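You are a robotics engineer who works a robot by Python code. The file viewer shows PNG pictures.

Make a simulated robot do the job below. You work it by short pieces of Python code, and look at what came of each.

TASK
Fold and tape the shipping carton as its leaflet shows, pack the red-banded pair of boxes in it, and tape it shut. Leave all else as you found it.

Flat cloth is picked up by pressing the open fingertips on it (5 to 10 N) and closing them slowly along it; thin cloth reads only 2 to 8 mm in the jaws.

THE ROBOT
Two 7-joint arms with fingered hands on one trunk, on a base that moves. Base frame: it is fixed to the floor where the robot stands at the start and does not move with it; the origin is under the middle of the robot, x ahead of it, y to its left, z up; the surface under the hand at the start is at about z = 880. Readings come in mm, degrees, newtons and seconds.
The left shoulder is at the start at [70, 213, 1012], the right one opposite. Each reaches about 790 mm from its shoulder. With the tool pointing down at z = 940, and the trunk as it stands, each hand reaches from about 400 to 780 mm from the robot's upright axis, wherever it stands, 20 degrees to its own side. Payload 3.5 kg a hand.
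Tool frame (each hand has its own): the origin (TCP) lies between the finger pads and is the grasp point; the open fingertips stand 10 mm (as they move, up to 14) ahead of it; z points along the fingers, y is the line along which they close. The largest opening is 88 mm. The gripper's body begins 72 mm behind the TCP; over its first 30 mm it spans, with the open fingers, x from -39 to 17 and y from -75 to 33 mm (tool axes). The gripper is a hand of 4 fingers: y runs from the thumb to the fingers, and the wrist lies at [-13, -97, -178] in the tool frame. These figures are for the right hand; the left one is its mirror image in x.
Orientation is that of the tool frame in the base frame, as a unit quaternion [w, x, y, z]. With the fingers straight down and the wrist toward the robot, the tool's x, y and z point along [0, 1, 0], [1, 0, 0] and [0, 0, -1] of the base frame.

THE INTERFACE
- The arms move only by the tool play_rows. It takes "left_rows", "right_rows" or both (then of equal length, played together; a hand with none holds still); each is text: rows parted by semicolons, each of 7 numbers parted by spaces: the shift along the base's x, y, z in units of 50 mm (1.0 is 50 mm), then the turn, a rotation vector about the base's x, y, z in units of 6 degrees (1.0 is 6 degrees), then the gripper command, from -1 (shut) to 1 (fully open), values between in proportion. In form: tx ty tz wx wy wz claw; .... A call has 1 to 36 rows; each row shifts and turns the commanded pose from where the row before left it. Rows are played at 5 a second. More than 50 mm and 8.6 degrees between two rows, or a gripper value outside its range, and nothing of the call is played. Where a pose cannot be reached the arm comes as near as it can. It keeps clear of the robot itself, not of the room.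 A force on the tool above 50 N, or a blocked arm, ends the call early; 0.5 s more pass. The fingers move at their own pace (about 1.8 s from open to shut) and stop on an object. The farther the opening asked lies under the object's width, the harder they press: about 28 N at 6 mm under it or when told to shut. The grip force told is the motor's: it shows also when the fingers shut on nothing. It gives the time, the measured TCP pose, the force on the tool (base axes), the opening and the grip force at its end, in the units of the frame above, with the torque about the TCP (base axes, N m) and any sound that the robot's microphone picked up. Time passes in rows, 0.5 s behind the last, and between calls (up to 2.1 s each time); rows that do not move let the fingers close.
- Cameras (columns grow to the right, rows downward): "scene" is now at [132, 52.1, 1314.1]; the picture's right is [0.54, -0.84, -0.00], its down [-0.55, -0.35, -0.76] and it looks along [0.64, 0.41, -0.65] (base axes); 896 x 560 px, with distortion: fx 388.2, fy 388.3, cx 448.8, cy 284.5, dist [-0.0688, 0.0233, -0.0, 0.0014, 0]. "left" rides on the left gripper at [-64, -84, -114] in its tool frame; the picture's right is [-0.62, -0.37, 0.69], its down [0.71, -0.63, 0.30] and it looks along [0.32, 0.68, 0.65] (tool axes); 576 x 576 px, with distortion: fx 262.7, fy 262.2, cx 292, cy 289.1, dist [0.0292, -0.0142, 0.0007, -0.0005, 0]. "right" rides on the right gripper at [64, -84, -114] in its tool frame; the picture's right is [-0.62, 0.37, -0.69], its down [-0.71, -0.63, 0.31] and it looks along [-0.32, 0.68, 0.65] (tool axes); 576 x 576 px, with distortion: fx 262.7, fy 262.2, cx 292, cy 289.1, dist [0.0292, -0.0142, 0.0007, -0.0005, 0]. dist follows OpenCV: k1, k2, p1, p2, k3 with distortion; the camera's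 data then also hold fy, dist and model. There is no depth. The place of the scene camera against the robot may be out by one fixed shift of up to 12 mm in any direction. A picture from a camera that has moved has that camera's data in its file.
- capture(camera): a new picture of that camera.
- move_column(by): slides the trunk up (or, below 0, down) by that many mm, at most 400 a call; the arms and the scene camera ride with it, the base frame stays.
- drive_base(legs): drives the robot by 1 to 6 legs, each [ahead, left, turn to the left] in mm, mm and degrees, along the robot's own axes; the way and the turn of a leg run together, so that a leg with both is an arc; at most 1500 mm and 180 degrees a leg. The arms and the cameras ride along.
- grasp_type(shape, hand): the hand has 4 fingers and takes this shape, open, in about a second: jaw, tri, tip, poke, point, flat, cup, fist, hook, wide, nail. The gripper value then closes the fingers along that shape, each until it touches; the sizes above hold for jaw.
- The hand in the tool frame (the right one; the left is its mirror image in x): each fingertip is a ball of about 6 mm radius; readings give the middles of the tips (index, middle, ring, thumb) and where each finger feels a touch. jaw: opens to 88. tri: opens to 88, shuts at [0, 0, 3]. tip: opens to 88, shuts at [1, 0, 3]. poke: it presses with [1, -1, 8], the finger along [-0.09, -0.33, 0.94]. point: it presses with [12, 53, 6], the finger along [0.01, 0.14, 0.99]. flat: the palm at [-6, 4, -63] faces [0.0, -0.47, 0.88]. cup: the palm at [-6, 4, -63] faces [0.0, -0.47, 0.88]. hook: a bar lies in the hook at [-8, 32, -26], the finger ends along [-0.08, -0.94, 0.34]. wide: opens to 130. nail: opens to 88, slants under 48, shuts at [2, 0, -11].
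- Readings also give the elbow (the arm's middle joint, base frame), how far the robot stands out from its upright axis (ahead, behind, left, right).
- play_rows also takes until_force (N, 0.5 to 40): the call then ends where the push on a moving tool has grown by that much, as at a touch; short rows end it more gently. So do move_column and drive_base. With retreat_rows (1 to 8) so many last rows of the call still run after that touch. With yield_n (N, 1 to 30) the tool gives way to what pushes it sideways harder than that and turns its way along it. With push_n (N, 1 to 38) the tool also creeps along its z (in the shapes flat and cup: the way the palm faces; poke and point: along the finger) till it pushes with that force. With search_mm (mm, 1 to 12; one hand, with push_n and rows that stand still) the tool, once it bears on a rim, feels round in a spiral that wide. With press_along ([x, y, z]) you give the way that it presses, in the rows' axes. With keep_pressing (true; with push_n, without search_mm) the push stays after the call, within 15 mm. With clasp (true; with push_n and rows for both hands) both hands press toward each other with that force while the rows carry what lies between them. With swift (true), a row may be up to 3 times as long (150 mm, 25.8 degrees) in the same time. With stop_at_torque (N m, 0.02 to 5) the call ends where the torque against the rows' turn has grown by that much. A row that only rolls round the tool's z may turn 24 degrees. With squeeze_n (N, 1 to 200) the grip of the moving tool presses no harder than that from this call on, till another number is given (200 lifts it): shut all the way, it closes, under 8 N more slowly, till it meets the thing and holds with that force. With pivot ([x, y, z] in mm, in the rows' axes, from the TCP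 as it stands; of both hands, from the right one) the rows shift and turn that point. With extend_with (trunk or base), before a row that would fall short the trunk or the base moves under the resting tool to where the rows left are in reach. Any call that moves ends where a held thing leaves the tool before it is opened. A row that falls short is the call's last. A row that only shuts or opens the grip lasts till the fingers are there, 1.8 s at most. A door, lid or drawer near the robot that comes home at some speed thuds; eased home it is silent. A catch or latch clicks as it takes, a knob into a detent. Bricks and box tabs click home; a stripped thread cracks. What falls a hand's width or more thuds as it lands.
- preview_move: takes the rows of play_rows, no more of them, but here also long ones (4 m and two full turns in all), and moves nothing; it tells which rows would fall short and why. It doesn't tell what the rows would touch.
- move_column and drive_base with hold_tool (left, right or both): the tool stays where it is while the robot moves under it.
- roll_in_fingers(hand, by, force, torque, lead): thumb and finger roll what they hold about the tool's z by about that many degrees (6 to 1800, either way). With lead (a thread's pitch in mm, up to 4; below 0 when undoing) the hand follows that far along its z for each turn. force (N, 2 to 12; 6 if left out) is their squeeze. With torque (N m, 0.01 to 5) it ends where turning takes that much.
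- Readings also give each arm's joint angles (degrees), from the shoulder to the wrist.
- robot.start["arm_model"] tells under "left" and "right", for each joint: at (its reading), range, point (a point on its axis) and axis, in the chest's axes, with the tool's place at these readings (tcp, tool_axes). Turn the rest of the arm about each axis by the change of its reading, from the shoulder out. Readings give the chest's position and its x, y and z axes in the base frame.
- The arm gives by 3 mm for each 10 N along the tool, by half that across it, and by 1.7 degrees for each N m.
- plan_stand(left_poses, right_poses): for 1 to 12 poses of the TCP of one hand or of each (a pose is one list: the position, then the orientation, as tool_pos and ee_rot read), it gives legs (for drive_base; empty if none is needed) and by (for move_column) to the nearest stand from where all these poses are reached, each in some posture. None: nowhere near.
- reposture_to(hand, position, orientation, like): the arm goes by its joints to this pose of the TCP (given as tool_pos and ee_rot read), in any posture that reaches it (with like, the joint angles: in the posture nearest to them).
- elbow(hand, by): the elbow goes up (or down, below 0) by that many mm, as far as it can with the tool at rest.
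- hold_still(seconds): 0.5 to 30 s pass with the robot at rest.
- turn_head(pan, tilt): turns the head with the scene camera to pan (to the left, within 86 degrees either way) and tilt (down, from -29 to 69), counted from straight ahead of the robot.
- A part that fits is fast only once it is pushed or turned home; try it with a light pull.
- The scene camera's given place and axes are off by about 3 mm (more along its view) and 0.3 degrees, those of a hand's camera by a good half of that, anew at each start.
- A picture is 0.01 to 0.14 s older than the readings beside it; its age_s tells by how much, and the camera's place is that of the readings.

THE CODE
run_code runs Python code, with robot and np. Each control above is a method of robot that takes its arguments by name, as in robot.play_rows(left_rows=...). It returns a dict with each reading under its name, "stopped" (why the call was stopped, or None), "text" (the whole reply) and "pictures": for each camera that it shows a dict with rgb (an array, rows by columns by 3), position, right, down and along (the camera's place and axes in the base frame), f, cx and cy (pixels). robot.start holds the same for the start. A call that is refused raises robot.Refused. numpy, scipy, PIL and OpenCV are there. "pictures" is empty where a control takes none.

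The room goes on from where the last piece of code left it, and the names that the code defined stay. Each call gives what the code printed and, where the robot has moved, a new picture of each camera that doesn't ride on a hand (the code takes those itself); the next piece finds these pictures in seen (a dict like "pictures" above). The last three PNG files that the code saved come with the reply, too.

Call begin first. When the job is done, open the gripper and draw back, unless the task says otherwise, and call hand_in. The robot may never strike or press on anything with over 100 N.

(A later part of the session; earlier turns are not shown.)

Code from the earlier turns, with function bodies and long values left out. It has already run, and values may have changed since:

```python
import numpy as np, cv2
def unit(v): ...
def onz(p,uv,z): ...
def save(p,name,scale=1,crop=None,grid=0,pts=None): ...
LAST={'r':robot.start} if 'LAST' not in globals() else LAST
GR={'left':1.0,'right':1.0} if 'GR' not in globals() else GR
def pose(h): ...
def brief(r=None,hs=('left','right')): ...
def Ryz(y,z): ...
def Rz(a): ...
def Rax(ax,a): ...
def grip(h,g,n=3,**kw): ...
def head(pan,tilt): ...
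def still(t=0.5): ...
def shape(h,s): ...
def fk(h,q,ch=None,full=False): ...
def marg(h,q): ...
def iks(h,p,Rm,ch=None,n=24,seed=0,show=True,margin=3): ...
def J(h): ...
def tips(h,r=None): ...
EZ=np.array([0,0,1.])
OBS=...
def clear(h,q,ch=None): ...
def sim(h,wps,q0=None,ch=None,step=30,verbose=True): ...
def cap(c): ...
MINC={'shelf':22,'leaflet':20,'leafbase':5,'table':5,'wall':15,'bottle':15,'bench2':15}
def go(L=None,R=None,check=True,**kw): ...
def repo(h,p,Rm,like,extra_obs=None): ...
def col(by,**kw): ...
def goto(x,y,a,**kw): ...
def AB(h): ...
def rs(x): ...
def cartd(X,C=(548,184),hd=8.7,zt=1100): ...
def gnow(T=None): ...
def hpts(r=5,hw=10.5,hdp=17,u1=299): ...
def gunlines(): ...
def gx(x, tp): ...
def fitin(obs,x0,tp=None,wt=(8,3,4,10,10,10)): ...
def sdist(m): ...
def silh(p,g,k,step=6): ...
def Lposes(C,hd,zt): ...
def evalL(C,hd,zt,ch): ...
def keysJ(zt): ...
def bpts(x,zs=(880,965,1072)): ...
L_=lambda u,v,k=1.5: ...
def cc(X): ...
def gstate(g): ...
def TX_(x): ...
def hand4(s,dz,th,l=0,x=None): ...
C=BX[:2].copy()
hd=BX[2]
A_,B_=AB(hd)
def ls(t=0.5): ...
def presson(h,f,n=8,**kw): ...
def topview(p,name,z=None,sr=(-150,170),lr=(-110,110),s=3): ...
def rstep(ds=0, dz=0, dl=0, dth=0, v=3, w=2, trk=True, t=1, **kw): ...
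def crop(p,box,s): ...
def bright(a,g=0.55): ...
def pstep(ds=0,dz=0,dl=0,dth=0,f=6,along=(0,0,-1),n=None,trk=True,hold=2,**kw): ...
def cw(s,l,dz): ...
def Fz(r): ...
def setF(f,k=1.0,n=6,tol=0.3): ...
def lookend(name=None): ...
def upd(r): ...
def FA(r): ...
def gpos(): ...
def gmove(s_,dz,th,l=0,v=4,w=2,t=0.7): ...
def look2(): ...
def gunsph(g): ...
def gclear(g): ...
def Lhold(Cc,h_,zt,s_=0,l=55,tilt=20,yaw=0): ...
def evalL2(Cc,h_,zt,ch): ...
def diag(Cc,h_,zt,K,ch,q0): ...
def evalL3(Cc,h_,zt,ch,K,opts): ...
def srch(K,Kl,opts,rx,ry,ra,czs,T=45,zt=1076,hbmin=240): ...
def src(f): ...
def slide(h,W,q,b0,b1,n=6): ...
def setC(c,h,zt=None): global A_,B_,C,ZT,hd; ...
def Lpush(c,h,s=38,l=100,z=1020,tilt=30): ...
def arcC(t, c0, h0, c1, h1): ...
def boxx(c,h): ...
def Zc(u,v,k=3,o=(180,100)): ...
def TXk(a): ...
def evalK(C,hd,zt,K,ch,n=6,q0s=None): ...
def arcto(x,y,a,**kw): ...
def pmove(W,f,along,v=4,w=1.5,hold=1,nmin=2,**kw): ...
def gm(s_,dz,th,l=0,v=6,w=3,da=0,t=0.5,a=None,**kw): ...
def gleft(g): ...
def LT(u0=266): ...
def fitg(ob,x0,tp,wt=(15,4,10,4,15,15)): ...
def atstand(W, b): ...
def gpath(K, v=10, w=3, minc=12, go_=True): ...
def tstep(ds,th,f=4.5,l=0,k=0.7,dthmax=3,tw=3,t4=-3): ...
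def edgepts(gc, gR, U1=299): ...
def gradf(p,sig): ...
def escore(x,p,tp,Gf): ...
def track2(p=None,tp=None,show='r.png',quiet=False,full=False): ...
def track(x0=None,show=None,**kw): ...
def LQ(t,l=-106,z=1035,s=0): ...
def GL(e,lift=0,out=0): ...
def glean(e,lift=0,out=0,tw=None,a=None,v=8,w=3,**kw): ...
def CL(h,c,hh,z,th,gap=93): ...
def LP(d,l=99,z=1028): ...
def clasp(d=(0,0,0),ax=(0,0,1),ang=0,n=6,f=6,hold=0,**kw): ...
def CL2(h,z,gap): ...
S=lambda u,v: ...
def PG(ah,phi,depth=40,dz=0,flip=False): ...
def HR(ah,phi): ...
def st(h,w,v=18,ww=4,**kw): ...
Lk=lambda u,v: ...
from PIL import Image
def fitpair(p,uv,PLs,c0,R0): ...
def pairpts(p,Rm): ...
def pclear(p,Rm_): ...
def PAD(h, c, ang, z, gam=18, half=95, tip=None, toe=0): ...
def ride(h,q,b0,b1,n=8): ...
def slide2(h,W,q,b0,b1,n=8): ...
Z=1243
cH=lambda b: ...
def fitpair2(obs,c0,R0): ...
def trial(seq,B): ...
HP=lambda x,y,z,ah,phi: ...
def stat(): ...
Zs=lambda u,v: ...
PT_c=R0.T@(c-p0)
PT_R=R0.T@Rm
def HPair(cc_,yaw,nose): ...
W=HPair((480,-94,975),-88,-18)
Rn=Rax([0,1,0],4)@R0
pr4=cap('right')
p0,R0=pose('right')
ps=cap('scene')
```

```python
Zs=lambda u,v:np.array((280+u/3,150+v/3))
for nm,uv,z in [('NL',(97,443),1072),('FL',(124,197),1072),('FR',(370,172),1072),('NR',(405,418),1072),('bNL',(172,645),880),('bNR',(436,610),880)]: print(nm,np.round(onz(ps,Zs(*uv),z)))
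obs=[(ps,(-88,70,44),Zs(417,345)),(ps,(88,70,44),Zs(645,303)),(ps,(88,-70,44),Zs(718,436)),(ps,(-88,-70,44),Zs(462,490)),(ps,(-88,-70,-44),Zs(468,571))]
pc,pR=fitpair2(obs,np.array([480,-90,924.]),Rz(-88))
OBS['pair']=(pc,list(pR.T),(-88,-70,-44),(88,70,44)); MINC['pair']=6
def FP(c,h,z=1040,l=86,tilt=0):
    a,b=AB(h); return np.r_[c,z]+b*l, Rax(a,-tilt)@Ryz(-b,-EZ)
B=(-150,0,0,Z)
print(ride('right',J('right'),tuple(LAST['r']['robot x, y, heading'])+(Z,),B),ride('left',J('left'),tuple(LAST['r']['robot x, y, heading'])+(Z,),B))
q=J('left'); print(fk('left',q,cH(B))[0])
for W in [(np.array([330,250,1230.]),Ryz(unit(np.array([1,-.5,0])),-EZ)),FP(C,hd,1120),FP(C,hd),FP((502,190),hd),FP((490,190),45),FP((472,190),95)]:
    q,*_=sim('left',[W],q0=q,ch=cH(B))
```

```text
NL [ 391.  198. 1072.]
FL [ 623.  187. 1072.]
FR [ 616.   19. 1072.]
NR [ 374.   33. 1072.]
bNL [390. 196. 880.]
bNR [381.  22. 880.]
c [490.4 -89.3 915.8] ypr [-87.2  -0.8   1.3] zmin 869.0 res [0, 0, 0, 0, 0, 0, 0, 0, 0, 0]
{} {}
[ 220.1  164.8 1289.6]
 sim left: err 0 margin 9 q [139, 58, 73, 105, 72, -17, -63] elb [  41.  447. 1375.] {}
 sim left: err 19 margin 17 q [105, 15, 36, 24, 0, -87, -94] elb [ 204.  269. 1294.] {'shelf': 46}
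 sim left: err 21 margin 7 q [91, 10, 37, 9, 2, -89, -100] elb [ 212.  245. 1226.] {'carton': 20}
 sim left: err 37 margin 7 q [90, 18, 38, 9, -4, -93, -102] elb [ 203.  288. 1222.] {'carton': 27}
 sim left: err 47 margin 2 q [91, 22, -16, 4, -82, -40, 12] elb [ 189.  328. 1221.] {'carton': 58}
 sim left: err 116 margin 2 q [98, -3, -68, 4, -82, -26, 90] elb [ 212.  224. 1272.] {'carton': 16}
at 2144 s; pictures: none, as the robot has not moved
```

```python
def FP(c,h,z=1040,l=86,lean=0,s=0):
    a,b=AB(h); return np.r_[c,z]+b*l+a*s, Rax(b,-lean)@Ryz(-b,-EZ)
for B in [(-40,0,0,Z),(0,-60,10,Z),(-30,-100,20,Z),(-60,60,0,Z)]:
  for lean in (0,15):
    print(B,lean); q=J('left')
    for W in [(np.array([380,230,1230.]),Ryz(unit(np.array([1,-.7,0])),-EZ)),FP(C,hd,1120,lean=lean),FP(C,hd,lean=lean),FP((502,190),hd,lean=lean),FP((490,190),45,lean=lean),FP((472,190),95,lean=lean)]:
        q,me,mm,mc=sim('left',[W],q0=q,ch=cH(B),verbose=False); print('  ',round(me),round(mm),np.round(q).astype(int).tolist(),{k:round(v) for k,v in mc.items() if v<30})
```

```text
(-40, 0, 0, 1243) 0
   0 9 [140, 64, 80, 118, 75, -22, -62] {}
   0 13 [121, 33, 53, 69, 48, -60, -127] {'shelf': 14}
   0 39 [113, 35, 51, 72, 38, -53, -125] {'carton': 21}
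   0 40 [116, 38, 38, 65, 34, -64, -132] {'carton': 30}
   0 30 [126, 67, 51, 114, 42, -9, -85] {}
   0 6 [129, 39, 53, 138, 66, 24, 8] {'carton': 21}
(-40, 0, 0, 1243) 15
   0 9 [140, 64, 80, 118, 75, -22, -62] {}
   0 14 [121, 46, 62, 86, 45, -40, -129] {}
   0 42 [113, 47, 57, 88, 36, -33, -130] {'carton': 21}
   0 33 [118, 51, 48, 81, 35, -44, -139] {'carton': 29}
   0 20 [125, 68, 53, 124, 45, 10, -88] {}
   0 9 [132, 19, 49, 134, 72, 17, 17] {'carton': 21}
(0, -60, 10, 1243) 0
   0 9 [140, 63, 78, 114, 72, -27, -71] {}
   0 17 [121, 27, 49, 66, 44, -67, -131] {'shelf': 17}
   0 42 [113, 28, 48, 69, 35, -59, -129] {'carton': 21}
   0 39 [113, 29, 35, 59, 27, -71, -133] {'carton': 30}
   0 34 [126, 61, 48, 110, 37, -16, -91] {}
   0 6 [129, 43, 53, 138, 60, 24, -7] {'carton': 21}
(0, -60, 10, 1243) 15
   0 9 [140, 63, 78, 114, 72, -27, -71] {}
   0 17 [121, 40, 60, 84, 43, -46, -134] {}
   0 38 [113, 41, 55, 86, 33, -40, -134] {'carton': 21}
   0 31 [117, 43, 44, 76, 29, -52, -141] {'carton': 29}
   0 23 [127, 64, 49, 121, 39, 3, -95] {}
   0 7 [132, 23, 51, 137, 69, 22, 7] {'carton': 21}
(-30, -100, 20, 1243) 0
   0 10 [137, 46, 67, 96, 57, -34, -80] {}
   0 21 [106, 2, 37, 23, 14, -94, -115] {}
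   0 25 [99, 4, 36, 28, 8, -85, -113] {'carton': 21}
   24 2 [89, 5, 35, 4, 0, -101, -113] {'carton': 30}
   79 2 [91, 9, 67, 4, 82, -67, -170] {}
   311 2 [91, -1, 145, 4, 82, 74, -107] {}
(-30, -100, 20, 1243) 15
   0 10 [137, 46, 67, 96, 57, -34, -80] {}
   0 31 [116, 17, 48, 56, 24, -65, -129] {}
   0 41 [108, 18, 45, 58, 15, -58, -128] {'carton': 21}
   0 39 [103, 19, 38, 41, 6, -73, -128] {'carton': 29}
   0 42 [125, 41, 41, 102, 21, -10, -95] {}
   0 24 [128, 20, 51, 120, 58, 20, -15] {'carton': 21}
(-60, 60, 0, 1243) 0
   0 8 [139, 54, 78, 117, 69, -19, -52] {}
   0 20 [118, 25, 54, 64, 42, -59, -119] {'shelf': 20}
   0 45 [110, 26, 53, 67, 34, -52, -118] {'carton': 21}
   0 48 [113, 32, 43, 64, 30, -61, -124] {'carton': 30}
   0 31 [120, 56, 55, 113, 39, -4, -76] {}
   0 14 [126, 24, 57, 130, 67, 21, 16] {'carton': 21}
(-60, 60, 0, 1243) 15
   0 8 [139, 54, 78, 117, 69, -19, -52] {}
   0 20 [119, 37, 62, 83, 40, -38, -122] {}
   0 47 [111, 37, 58, 85, 31, -31, -123] {'carton': 21}
   0 42 [115, 44, 50, 81, 30, -40, -130] {'carton': 29}
   0 22 [122, 54, 55, 122, 42, 13, -77] {}
   0 13 [130, 8, 53, 124, 71, 12, 19] {'carton': 21}
at 2144 s; pictures: none, as the robot has not moved
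```

```python
p0,R0=pose('right'); st('right',(p0+np.array([-10,-40,110]),R0))
Wt=PAD('right',(220,-120),-5,1120); S=iks('right',*Wt,None,n=16,show=False); 
for s_ in S[:4]: print(np.round(s_),marg('right',s_))
q,*_=sim('right',[Wt])
```

```text
[ 322. -189. 1118.] elb [  67. -297. 1318.] F [-0.2, -0.6, 0.6] {} [111, 34, 30, 123, -18, 108, 20] None
[ -35.  111. -118.  120.   69.  -30.   56.] 15.032898972782291
[140.  70.  69. 120.  72. -29.  56.] 12.477540047928017
[161.  -5. -41. 121. -58. -32.  86.] 9.27123447652346
 sim right: err 147 margin 2 q [31, 37, 145, 142, -82, 113, -111] elb [ -30. -298. 1046.] {}
at 2146 s; pictures: scene
```

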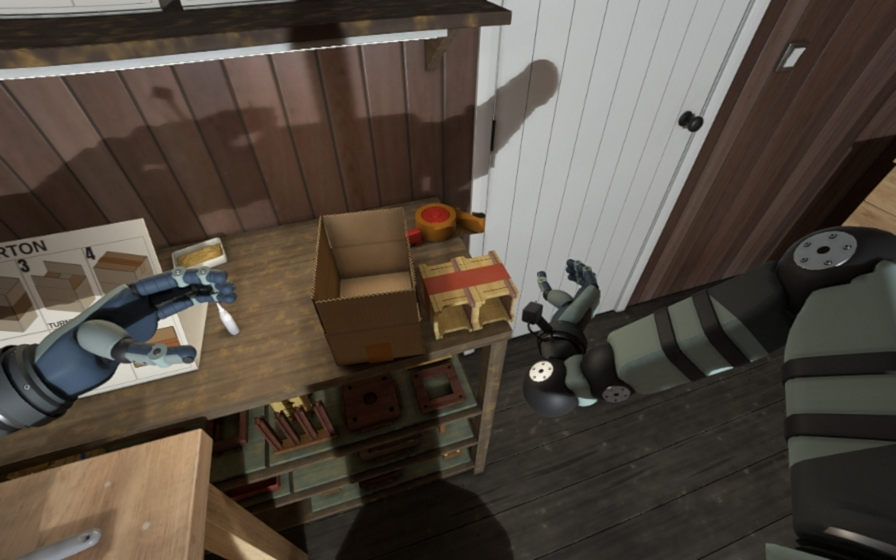

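```python
Wt=PAD('right',(300,-130),-5,1100); S=iks('right',*Wt,None,n=20,show=False)
S=sorted(S,key=lambda s_:np.abs(s_-np.array([125,50,68,105,52,-22,66])).sum()); qt=S[0]; print(np.round(qt),marg('right',qt))
q0=J('right')
for t_ in np.linspace(0,1,7): q=q0+(qt-q0)*t_; print(np.round(fk('right',q)[0]),{k:round(v) for k,v in clear('right',q).items() if v<80})
r=repo('right',*Wt,like=qt.tolist()); r=shape('right','flat'); r=still(); print(r['right_fingertips'],np.round(tips('right')))
r=goto(-55,20,0)
```

```text
[133.  58.  62. 102.  62. -29.  48.] 21.64492939562006
[ 320. -190. 1119.] {}
[ 365. -155. 1127.] {}
[ 389. -136. 1128.] {}
[ 391. -135. 1125.] {}
[ 371. -145. 1127.] {}
[ 330. -158. 1141.] {}
[ 273. -164. 1173.] {}
   > stops so far: 2
 R pos [ 273.2 -163.7 1172.4] y [0.23, -0.49, -0.84] z [0.22, 0.87, -0.45] F [-0.4, 0.1, 0.1] T [-0.01, 0.03, 0.01] w 34.9 g 0.1 J [135, 58, 59, 103, 61, -29, 48]
[[10.3, 81.5, -21.3], [-8.7, 88.6, -16.2], [-28.4, 82.0, -19.7], [35.0, 47.2, -38.4]] [[ 297. -223. 1117.]
 [ 282. -221. 1102.]
 [ 261. -219. 1103.]
 [ 309. -223. 1161.]]
   > stops so far: 2
base [-56.0, 20.9, -0.1] None
at 2154 s; pictures: scene
```

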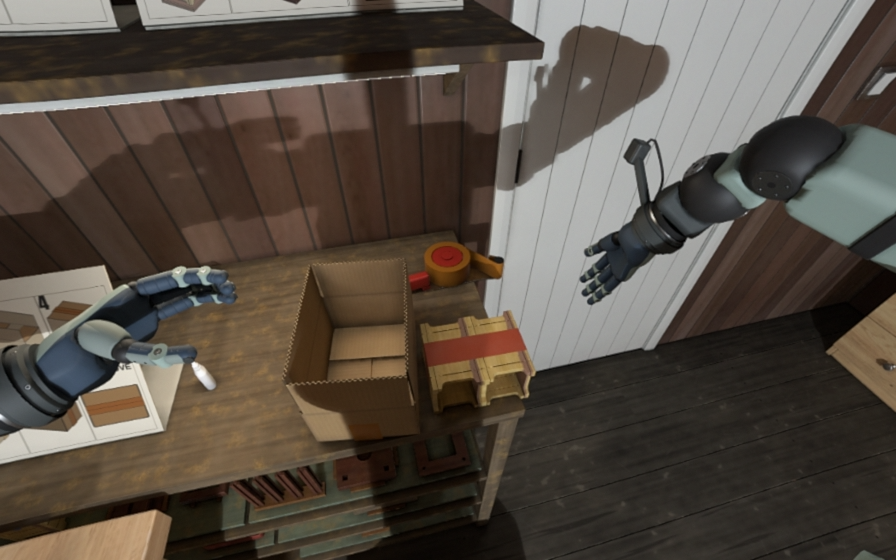

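```python
FT=np.array([-8.7,88.6,-16.2])
ps=cap('scene')
for nm,uv,z in [('NL',(285,379),1072),('FL',(310,264),1072),('FR',(405,259),1072),('NR',(408,375),1072),('bNL',(317,441),880),('bNR',(420,433),880)]: print(nm,np.round(onz(ps,uv,z)))
print(LAST['r']['left_shape'],GR)
setC((503,107),-2.5)
r=grip('left',0.0,n=4,quiet=True)
st('left',(np.array([400,230,1230.]),Ryz(unit(np.array([1,-.7,0])),-EZ)),v=25,ww=6)
st('left',FP(C,hd,1110,lean=12),v=18,ww=5)
ps=cap('scene'); pl=cap('left'); save(pl,'/tmp/b.png',scale=1.4,pts=[np.r_[C,1072]+B_*86+A_*s for s in (-120,-60,0,60,120)])
```

```text
NL [ 391.  193. 1072.]
FL [ 624.  186. 1072.]
FR [ 615.   19. 1072.]
NR [ 377.   28. 1072.]
bNL [389. 197. 880.]
bNR [381.  22. 880.]
jaw {'left': 0.5, 'right': 1.0}
  [ 401.  228. 1230.] elb [ 140.  469. 1381.] F [0.6, 0.4, 0.1] {} [139, 58, 76, 113, 70, -20, -60] None
  [ 507.  192. 1113.] elb [ 235.  406. 1352.] F [-0.2, -0.8, 0.1] {'shelf': 45} [119, 40, 61, 82, 43, -42, -127] None
at 2163 s; pictures: scene, b.png
```

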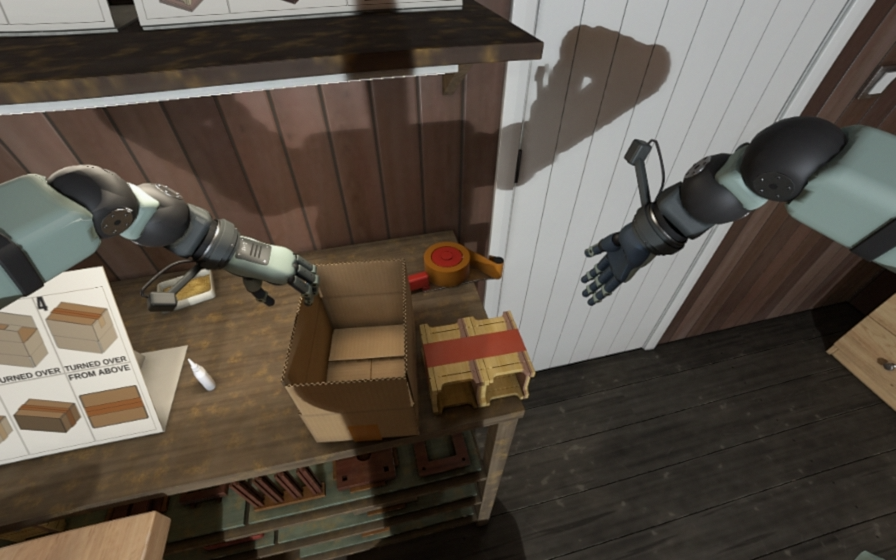

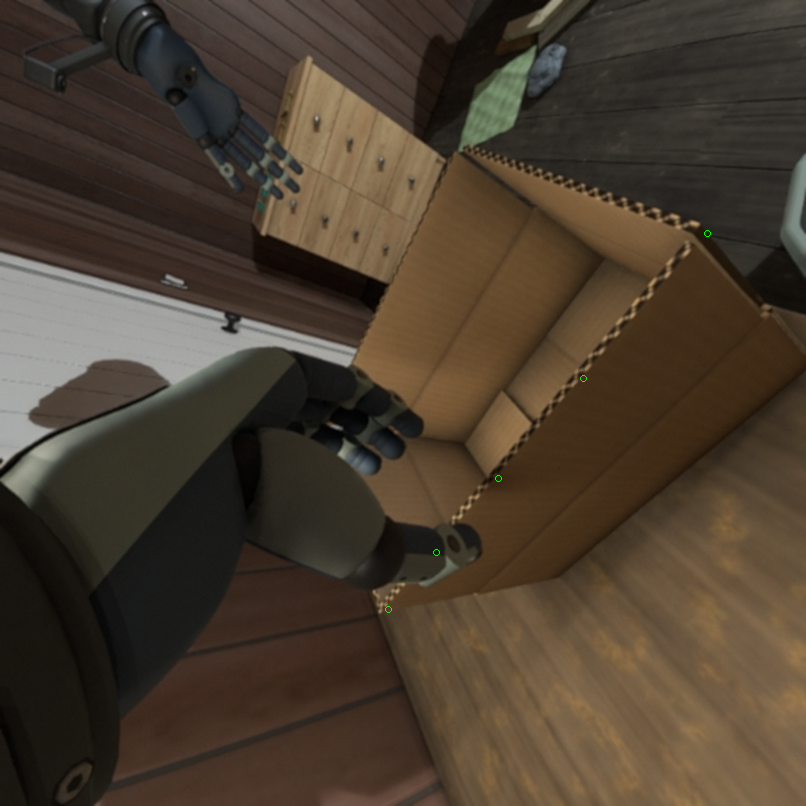

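```python
r=st('left',FP(C,hd,1040,l=84,lean=12),v=12,until_force=3,check=False)
r=grip('left',-1,n=6,squeeze_n=18)
r=st('left',FP((502,190),hd,1041,l=84,lean=12),v=8,check=False); r=still(); print(r['left_mean force'],r['left_wrist_torque'])
```

```text
[ 505.  194. 1038.] elb [ 242.  415. 1314.] F [0.3, 0.3, 0.0] {'carton': 20} [110, 42, 60, 84, 37, -35, -129] None
   > left_mean force: [0.08, -0.11, -0.11]
   > left_touch: [[-5.8, 1.0, 3.2], [9.0, -0.5, 3.1], [23.6, -2.5, -1.6], [-1.4, -2.4, 2.6]]
   > right_mean force: [-0.1, 0.06, 0.02]
   > stops so far: 2
 L pos [ 504.8  193.3 1037.7] y [-0.04, -1.0, 0.01] z [0.21, -0.01, -0.98] F [-0.4, -1.0, 0.2] T [0.02, -0.06, -0.03] w 0.2 g 17.9 J [110, 42, 60, 84, 37, -35, -129]
  [ 507.  273. 1042.] elb [ 225.  434. 1318.] F [-0.8, -0.2, -0.4] {} [112, 47, 56, 77, 42, -44, -140] None
[0.36, 0.18, -0.67] [-0.01, 0.0, 0.01]
at 2173 s; pictures: scene
```

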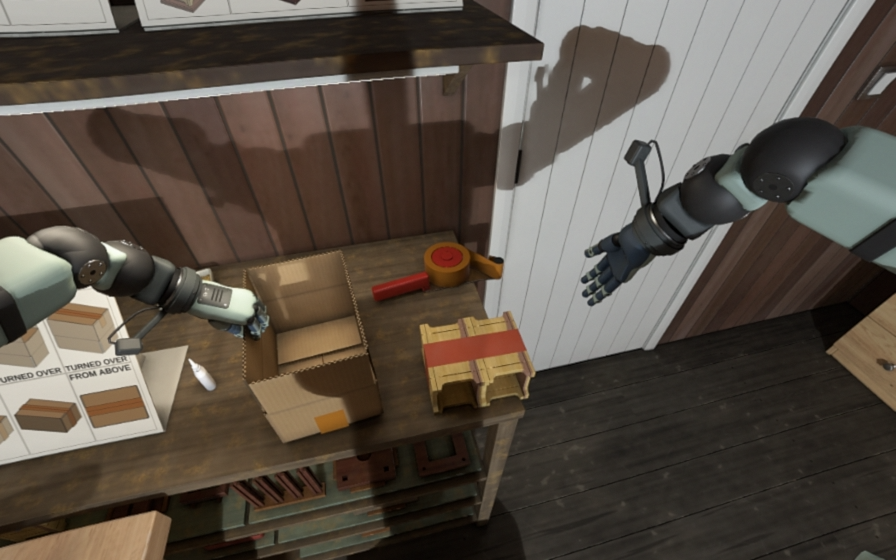

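```python
Ws=[FP((502-28*t_,190),-2.5+92*t_,1038,l=84,lean=12) for t_ in np.linspace(0,1,9)[1:]]
r=go(L=Ws[:4],v=10,w=2.5,check=False,quiet=True); r=still(); brief(r,('left',))
save(cap('scene'),'/tmp/a.png',scale=2,crop=(100,150,600,500))
r=go(L=Ws[4:],v=10,w=2.5,check=False,quiet=True); r=still(); brief(r,('left',))
```

```text
L pos [ 427.9  251.2 1036.8] y [0.68, -0.73, -0.0] z [0.15, 0.14, -0.98] F [-0.4, 0.7, 0.0] T [0.0, -0.03, 0.0] w 0.2 g 17.7 J [117, 65, 61, 121, 46, 7, -87]
 L pos [ 392.5  190.6 1039.2] y [1.0, -0.01, 0.0] z [0.0, 0.21, -0.98] F [-0.2, -0.2, 0.3] T [0.04, 0.03, -0.05] w 0.2 g 17.9 J [127, 25, 54, 132, 72, 22, 7]
at 2183 s; pictures: scene, a.png
```

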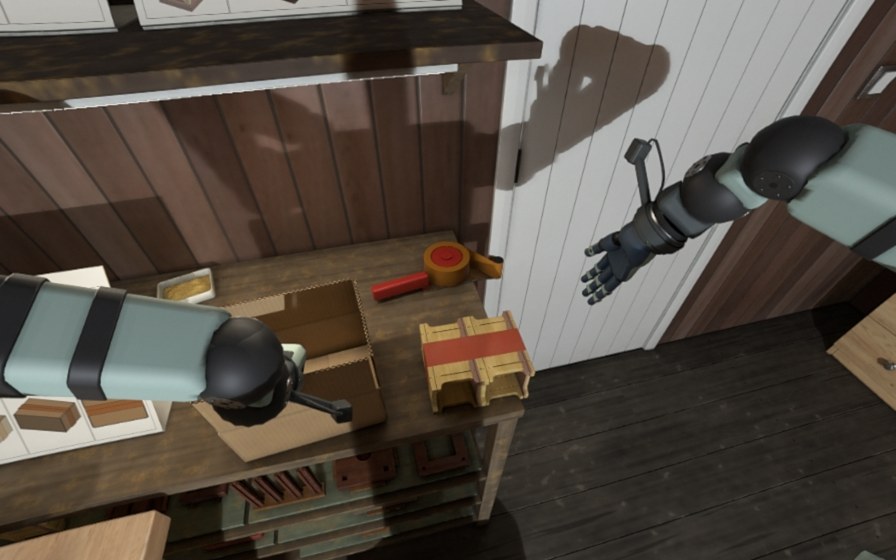

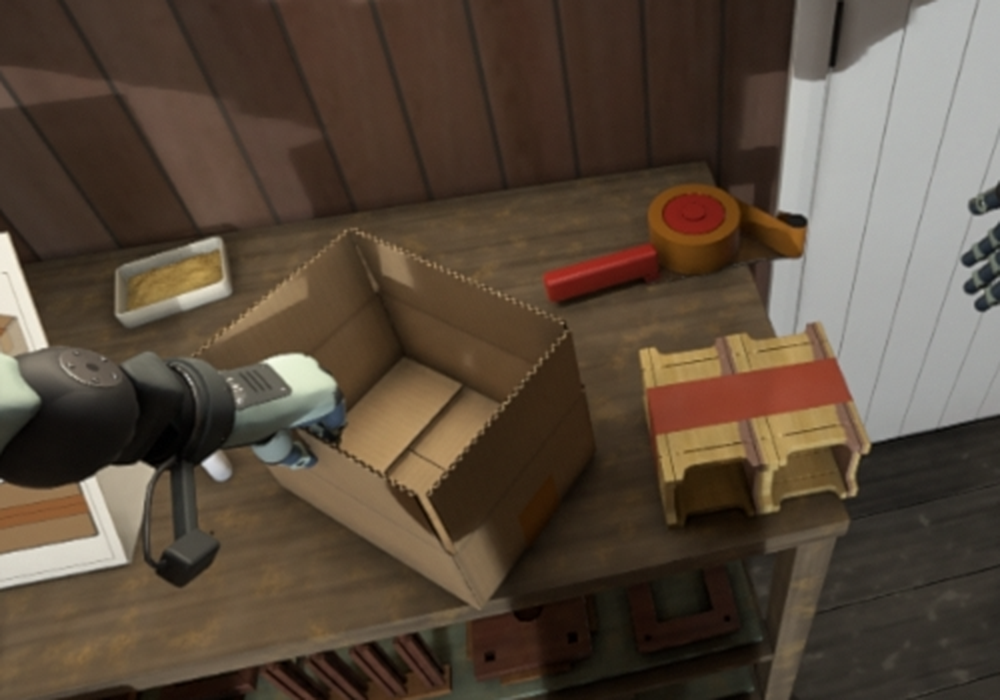

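```python
r=grip('left',-0.2,n=5,quiet=True); p0,R0=pose('left')
r=st('left',(p0+np.array([0,0,85]),R0),v=12,check=False)
OBS['carton']=(np.array([474,190,880.]),[*AB(95),EZ],(-125,-88,0),(125,88,194))
r=goto(-110,20,0)
Wt=PAD('left',(400,270),5,1140); S=iks('left',*Wt,None,n=20,show=False)
S=sorted(S,key=lambda s_:np.abs(s_-J('left')).sum()); qt=S[0]; print(np.round(qt),marg('left',qt))
q0=J('left')
for t_ in np.linspace(0,1,7): q=q0+(qt-q0)*t_; print(np.round(fk('left',q)[0]),{k:round(v) for k,v in clear('left',q).items() if v<80})
```

```text
[ 391.  191. 1122.] elb [ 193.  349. 1456.] F [-0.5, 0.1, 0.1] {} [143, 28, 56, 132, 70, 6, 2] None
   > stops so far: 2
base [-107.4, 18.5, 0.1] None
[148.  63.  50.  97.  68. -35.  41.] 15.770776981479784
[ 335.  189. 1126.] {}
[ 345.  204. 1138.] {}
[ 355.  219. 1151.] {}
[ 364.  236. 1165.] {}
[ 372.  256. 1180.] {}
[ 379.  280. 1195.] {}
[ 383.  308. 1210.] {}
at 2189 s; pictures: scene
```

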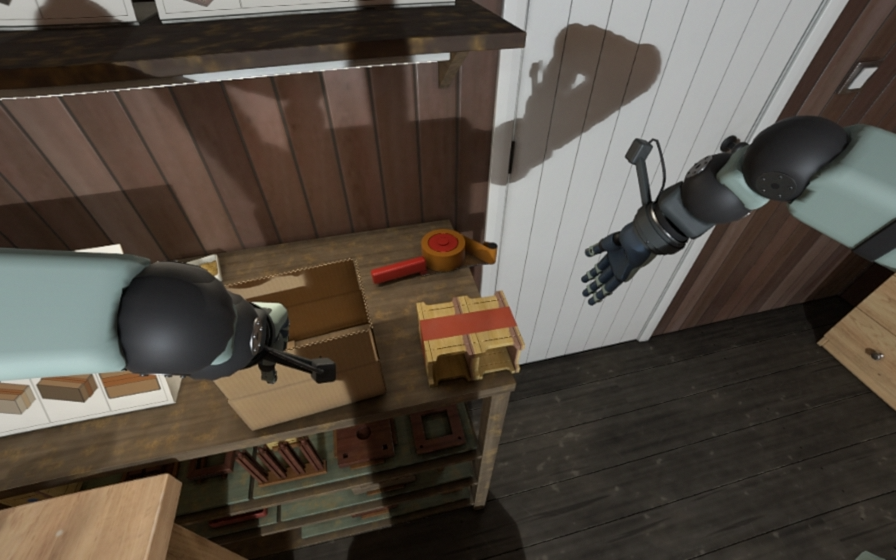

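```python
r=repo('left',*Wt,like=qt.tolist()); r=shape('left','flat'); r=still(); print(r['left_fingertips'],GR)
head(0,48); ps=cap('scene'); save(ps,'/tmp/a.png',scale=3,crop=(230,170,630,440))
```

```text
> stops so far: 2
 L pos [ 382.7  307.3 1208.4] y [0.23, 0.49, -0.84] z [0.22, -0.87, -0.44] F [-0.3, 0.1, -0.7] T [0.01, 0.03, -0.02] w 34.9 g 0.0 J [148, 64, 51, 98, 69, -35, 42]
[[-9.7, 79.8, -20.6], [8.5, 88.8, -16.9], [27.3, 82.2, -19.9], [-34.1, 48.2, -40.3]] {'left': 1.0, 'right': 1.0}
at 2194 s; pictures: scene, a.png
```

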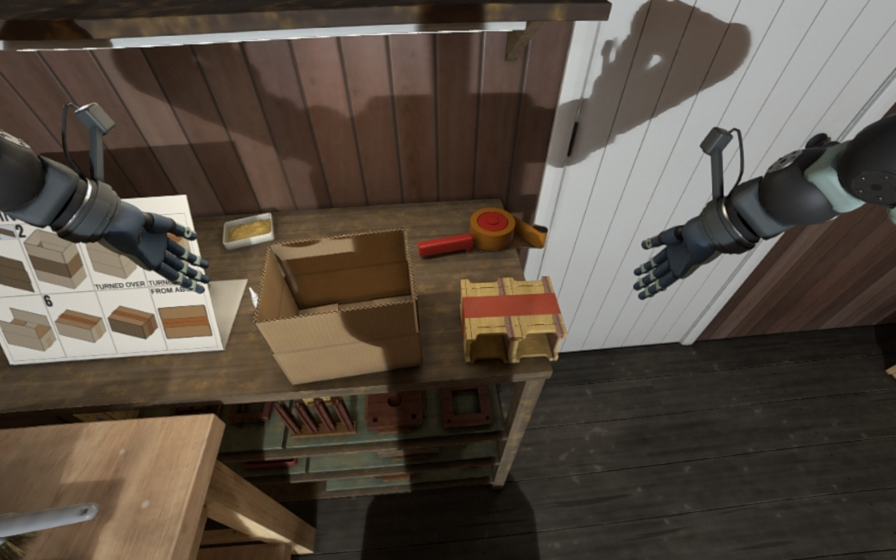

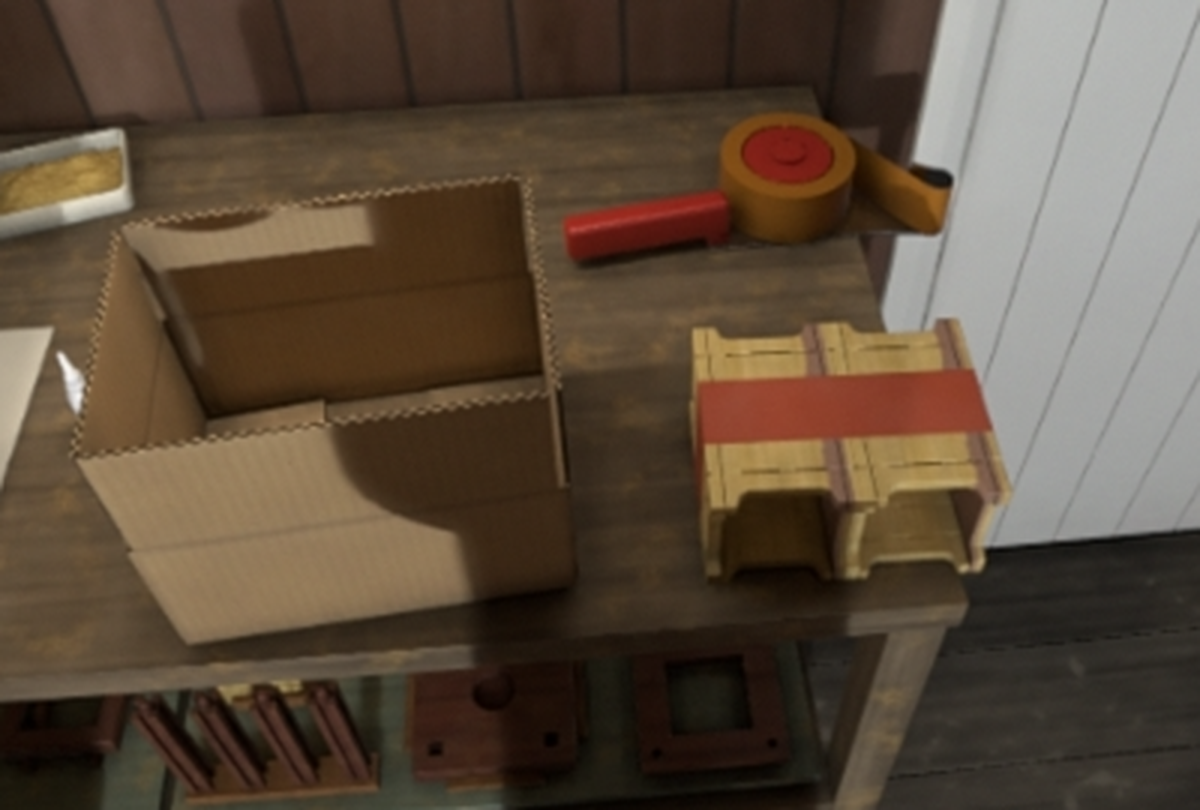

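```python
Zs=lambda u,v:np.array((230+u/3,170+v/3))
K={}
for nm,uv,z in [('NL',(75,458),1073),('FL',(120,228),1073),('FR',(523,178),1073),('NR',(552,394),1073),('bNL',(188,643),880),('bNR',(575,585),880),('hNL',(130,553),987),('hNR',(570,486),987)]: K[nm]=onz(ps,Zs(*uv),z); print(nm,np.round(K[nm]))
T=[onz(ps,Zs(*uv),968) for uv in [(692,329),(957,319),(1012,494),(708,508)]]; print(np.round(T),np.mean(T,0))
print([np.round(onz(ps,Zs(*uv),880)) for uv in [(707,578),(983,570)]])
Tb=[onz(ps,Zs(*uv),968) for uv in [(698,383),(975,369),(991,430),(704,444)]]; print(np.round(Tb),np.mean(Tb,0))
```

```text
NL [ 363.  307. 1073.]
FL [ 528.  338. 1073.]
FR [ 573.  107. 1073.]
NR [ 405.   78. 1073.]
bNL [367. 311. 880.]
bNR [411.  77. 880.]
hNL [363. 309. 987.]
hNR [410.  74. 987.]
[[ 548.    4.  968.]
 [ 558. -170.  968.]
 [ 420. -179.  968.]
 [ 409.   -3.  968.]] [483.9 -87.1 968. ]
[array([416.,  -6., 880.]), array([ 423., -181.,  880.])]
[[ 502.    1.  968.]
 [ 515. -174.  968.]
 [ 466. -175.  968.]
 [ 455.   -2.  968.]] [484.7 -87.7 968. ]
at 2194 s; pictures: none, as the robot has not moved
```

```python
KC=np.array([467.5,207.5]); KA=10.6; PC=np.array([484.5,-87.5]); PA=3.8; GAM=14
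OBS['carton']=(np.r_[KC,880],[*AB(KA+90),EZ],(-125,-88,0),(125,88,194))
def both(c,a,z,half=94,gam=GAM,toe=2): return {h:PAD(h,c,a,z,gam,half,toe=toe) for h in ('left','right')}
for B in [(-70,0,7,1270),(-40,0,7,1270),(-20,-10,7,1270)]:
    print(B)
    for h in ('left','right'):
        q=J(h)
        for W in [both(PC,PA,1130,110),both(PC,PA,935,110),both(PC,PA,935),both(PC,PA,1145),both(KC,KA,1145),both(KC,KA,942)]:
            q,me,mm,mc=sim(h,[W[h]],q0=q,ch=cH(B),verbose=False); print('  ',h,round(me),round(mm),np.round(q).astype(int).tolist(),{k:round(v) for k,v in mc.items() if v<45})
```

```text
(-70, 0, 7, 1270)
   left 0 18 [123, 10, 69, 82, 46, -29, 80] {'shelf': 35}
   left 0 32 [101, 9, 61, 83, 33, -9, 74] {'carton': -5}
   left 0 29 [100, 6, 61, 81, 34, -9, 75] {'carton': 8}
   left 0 30 [123, 7, 71, 78, 48, -30, 80] {'shelf': 23, 'carton': 21}
   left 0 30 [134, 45, 55, 90, 54, -38, 56] {'shelf': 23}
   left 0 33 [109, 48, 51, 93, 34, -18, 52] {'carton': -30}
   right 0 24 [132, 52, 58, 94, 60, -35, 51] {}
   right 0 28 [108, 54, 52, 96, 37, -17, 47] {}
   right 0 47 [107, 53, 53, 97, 36, -16, 49] {}
   right 0 25 [134, 49, 58, 94, 59, -36, 54] {'shelf': 33}
   right 0 28 [123, 6, 68, 73, 47, -34, 77] {'shelf': 14}
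   right 0 29 [101, 6, 61, 76, 34, -13, 72] {'shelf': 43, 'carton': -30}
(-40, 0, 7, 1270)
   left 0 18 [124, 14, 71, 91, 46, -25, 85] {'shelf': 34}
   left 0 34 [102, 11, 61, 92, 34, -4, 77] {'carton': -5}
   left 0 32 [101, 9, 62, 90, 34, -4, 78] {'carton': 8}
   left 0 33 [125, 11, 73, 88, 49, -26, 85] {'shelf': 23, 'carton': 21}
   left 0 27 [136, 51, 57, 98, 57, -35, 58] {'shelf': 23}
   left 0 30 [110, 53, 51, 101, 36, -14, 52] {'carton': -30}
   right 0 23 [135, 57, 60, 103, 61, -32, 54] {}
   right 0 26 [110, 59, 52, 104, 38, -13, 48] {}
   right 0 39 [109, 57, 53, 105, 37, -11, 50] {}
   right 0 23 [136, 54, 61, 102, 61, -33, 57] {'shelf': 33}
   right 0 26 [124, 9, 71, 82, 48, -29, 82] {'shelf': 14}
   right 0 31 [102, 8, 62, 85, 35, -8, 76] {'shelf': 43, 'carton': -30}
(-20, -10, 7, 1270)
   left 0 17 [125, 17, 72, 98, 47, -23, 87] {'shelf': 31}
   left 0 38 [103, 15, 61, 98, 34, -1, 78] {'carton': -5}
   left 0 35 [102, 12, 62, 96, 35, 0, 79] {'carton': 8}
   left 0 35 [126, 15, 74, 94, 49, -24, 88] {'shelf': 23, 'carton': 21}
   left 0 24 [138, 55, 58, 102, 60, -34, 57] {'shelf': 23}
   left 0 27 [111, 58, 51, 105, 37, -13, 50] {'carton': -30}
   right 0 23 [136, 59, 61, 109, 61, -30, 59] {}
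   right 0 26 [110, 60, 52, 110, 38, -9, 50] {}
   right 0 33 [109, 58, 53, 111, 38, -8, 52] {}
   right 0 23 [136, 56, 63, 108, 61, -31, 62] {'shelf': 33}
   right 0 25 [125, 9, 73, 86, 48, -27, 85] {'shelf': 14}
   right 0 30 [102, 7, 62, 89, 35, -5, 79] {'shelf': 43, 'carton': -30}
at 2194 s; pictures: none, as the robot has not moved
```

```python
GAM=17
def both(c,a,z,half=94,gam=None,toe=2): return {h:PAD(h,c,a,z,GAM if gam is None else gam,half,toe=toe) for h in ('left','right')}
def go2(W,**kw):
    kw.setdefault('v',15); kw.setdefault('w',4)
    r=go(L=W['left'],R=W['right'],quiet=True,**kw); r=LAST['r']; stp=r['stopped']; r=still()
    for h in ('left','right'): print('  ',h,np.round(tips(h)[1]),'F',r[h+'_mean force'],np.round(J(h)).astype(int).tolist(),{k:round(v) for k,v in clear(h,J(h)).items() if v<40})
    print('  ',stp); return r
r=goto(-65,0,7); r=col(25); print(LAST['r']['chest position'])
go2(both(PC,PA,1120,108),v=22,check=False)
go2(both(PC,PA,985,103),check=False,until_force=3)
ps=cap('scene'); save(ps,'/tmp/a.png',scale=3,crop=(330,150,730,420))
pl=cap('left'); pr=cap('right'); Image.fromarray(np.hstack([pl['rgb'],pr['rgb']])).save('/tmp/b.png')
```

```text
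> stops so far: 2
base [-69.6, 2.0, 6.9] None
   > stops so far: 2
chest [-63.6, 1.4, 1270.6] [-836.0, 4.0]
[-63.6, 1.4, 1270.6]
   left [ 478.   21. 1120.] F [0.14, 0.26, 0.19] [123, 11, 69, 89, 44, -22, 83] {}
   right [ 492. -196. 1119.] F [-0.55, -0.24, 0.01] [133, 57, 59, 102, 58, -29, 52] {}
   None
   left [477.  16. 985.] F [0.17, -0.07, 0.18] [109, 10, 62, 90, 35, -7, 80] {'carton': 17}
   right [ 491. -190.  987.] F [0.21, -0.33, -0.4] [116, 58, 53, 104, 41, -15, 49] {}
   None
at 2209 s; pictures: scene, a.png, b.png
```

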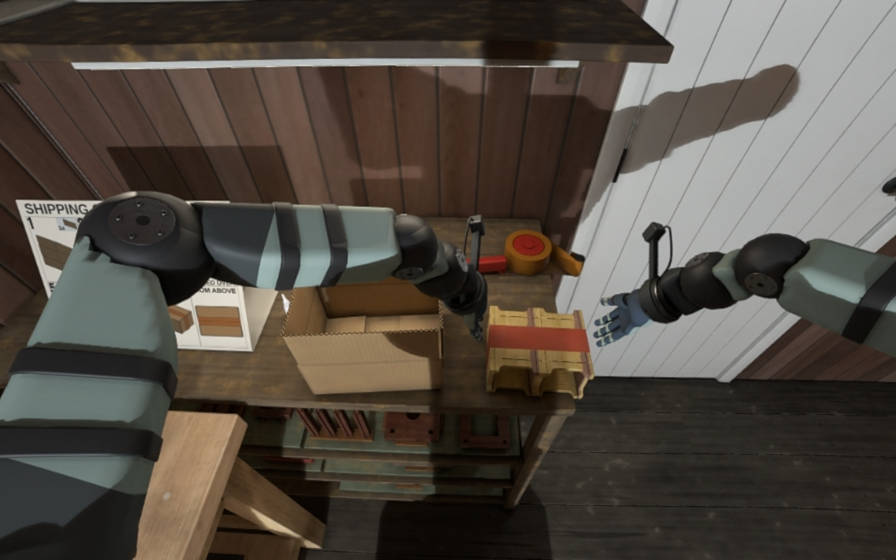

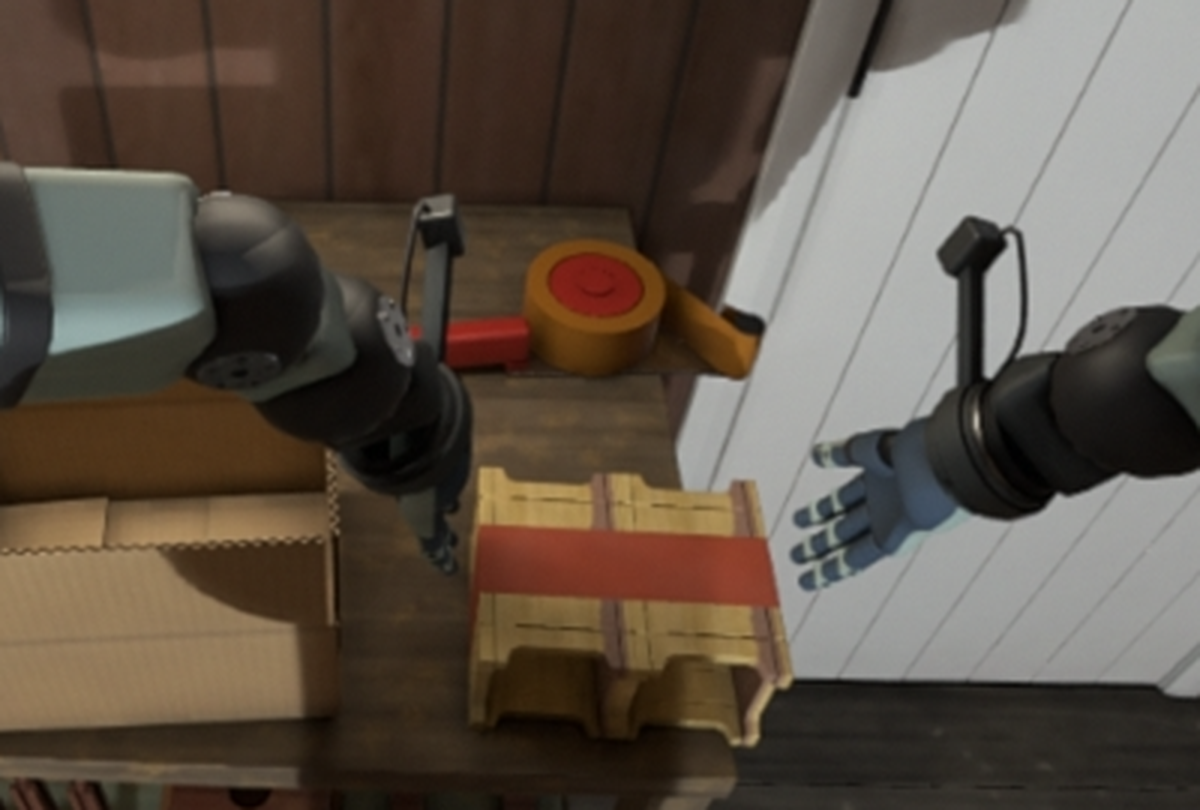

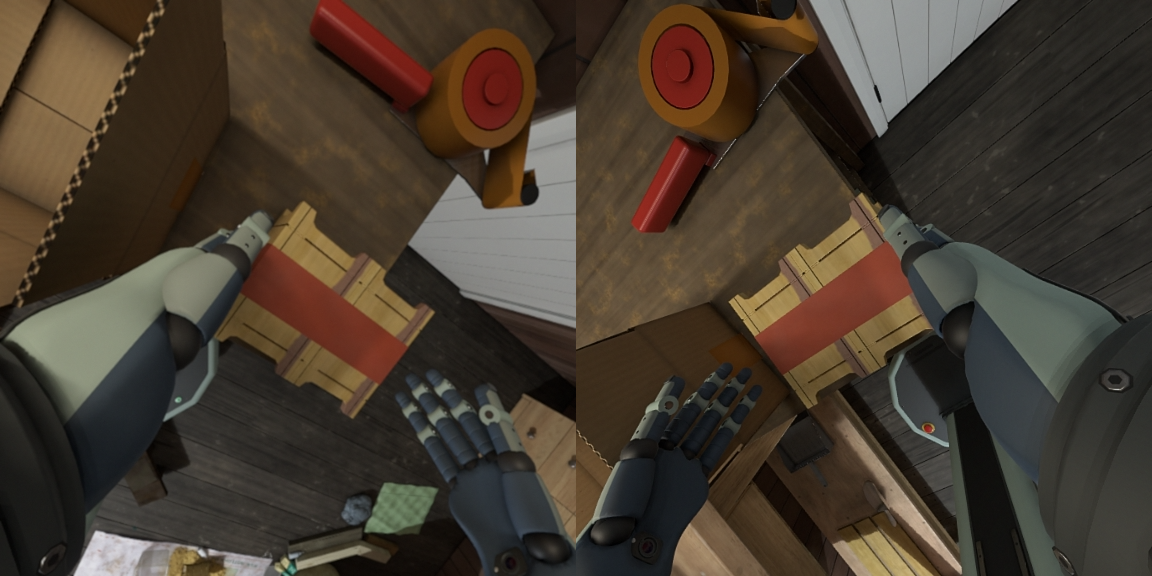

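```python
go2(both(PC,PA,933,102),check=False,until_force=3,v=12)
go2(both(PC,PA,933,94),check=False,v=3)
r=clasp(n=10,f=9); print(LAST['r'].get('left_touch'),LAST['r'].get('right_touch')); print(np.round(tips('left')),np.round(tips('right')))
ps=cap('scene'); save(ps,'/tmp/a.png',scale=3,crop=(330,150,730,420))
```

```text
left [477.  14. 933.] F [0.21, -0.34, -0.11] [102, 8, 58, 88, 30, -2, 77] {'carton': -1}
   right [ 491. -187.  932.] F [-0.19, -0.4, 0.17] [109, 56, 51, 103, 34, -11, 47] {}
   None
   left [478.   9. 934.] F [0.06, 0.17, 0.06] [102, 7, 59, 87, 31, -3, 78] {'carton': 7}
   right [ 489. -183.  933.] F [0.0, -1.59, -0.27] [109, 56, 51, 103, 34, -11, 48] {}
   None
 mid [ 471.   -87.4 1003.6] gap 70.0 FL [-0.87, 10.17, 0.53] FR [0.72, -12.14, -0.18] None
[[-9.8, 78.8, -18.2], [8.0, 88.3, -13.5], [27.5, 81.5, -17.4], None] [[10.5, 78.5, -16.7], [-9.2, 86.3, -13.7], [-28.3, 80.2, -16.0], None]
[[494.   6. 949.]
 [478.   5. 934.]
 [457.   4. 936.]
 [506.   7. 992.]] [[ 503. -176.  946.]
 [ 488. -178.  932.]
 [ 466. -180.  934.]
 [ 515. -178.  990.]]
at 2217 s; pictures: scene, a.png
```

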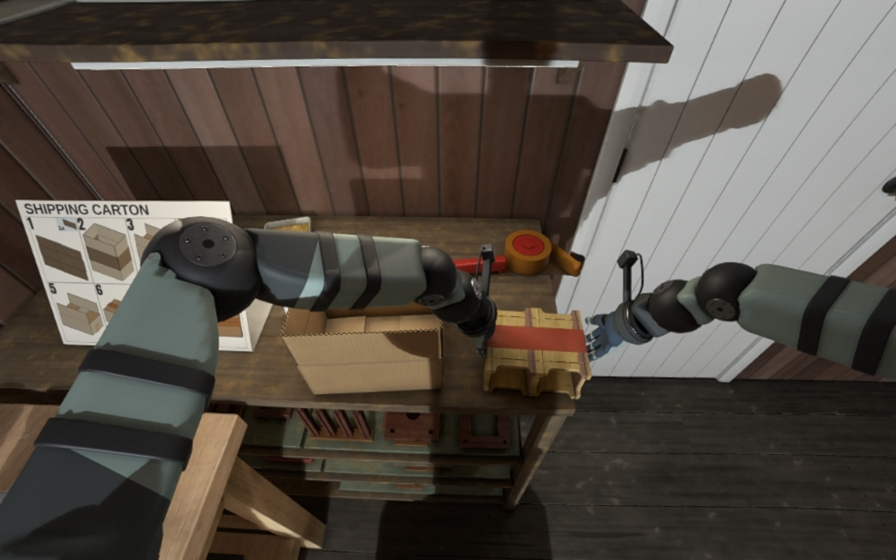

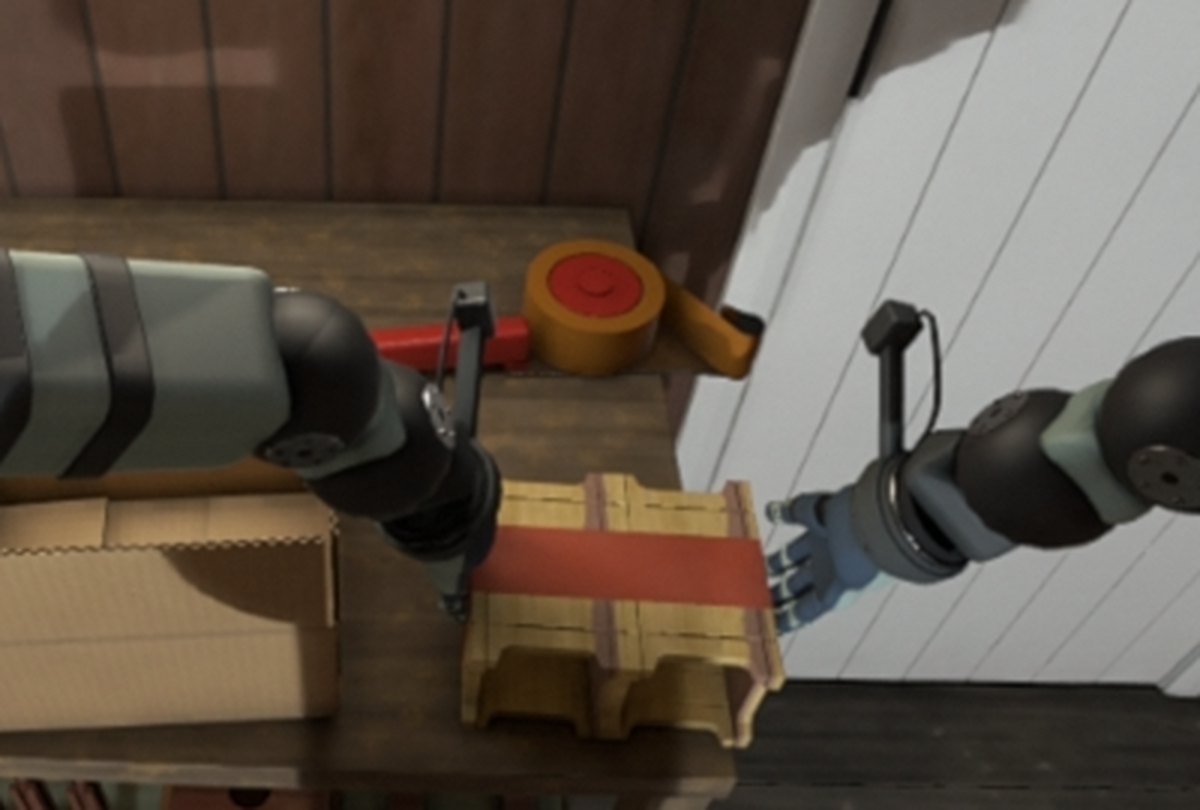

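```python
r=clasp(d=(0,0,20),n=6,f=10,hold=3); print(LAST['r'].get('left_touch'),LAST['r'].get('right_touch'))
ps=cap('scene'); save(ps,'/tmp/a.png',scale=3,crop=(330,150,730,420))
pl=cap('left'); pr=cap('right'); Image.fromarray(np.hstack([pl['rgb'],pr['rgb']])).save('/tmp/b.png')
```

```text
mid [ 472.8  -87.2 1023.2] gap 72.9 FL [-0.43, 10.12, -1.88] FR [0.84, -10.29, -2.0] None
[[-9.7, 79.2, -16.3], [8.3, 86.4, -11.6], [26.4, 80.5, -15.8], None] [[10.3, 79.7, -18.4], [-9.1, 88.2, -13.4], [-27.5, 79.3, -17.3], None]
at 2220 s; pictures: scene, a.png, b.png
```

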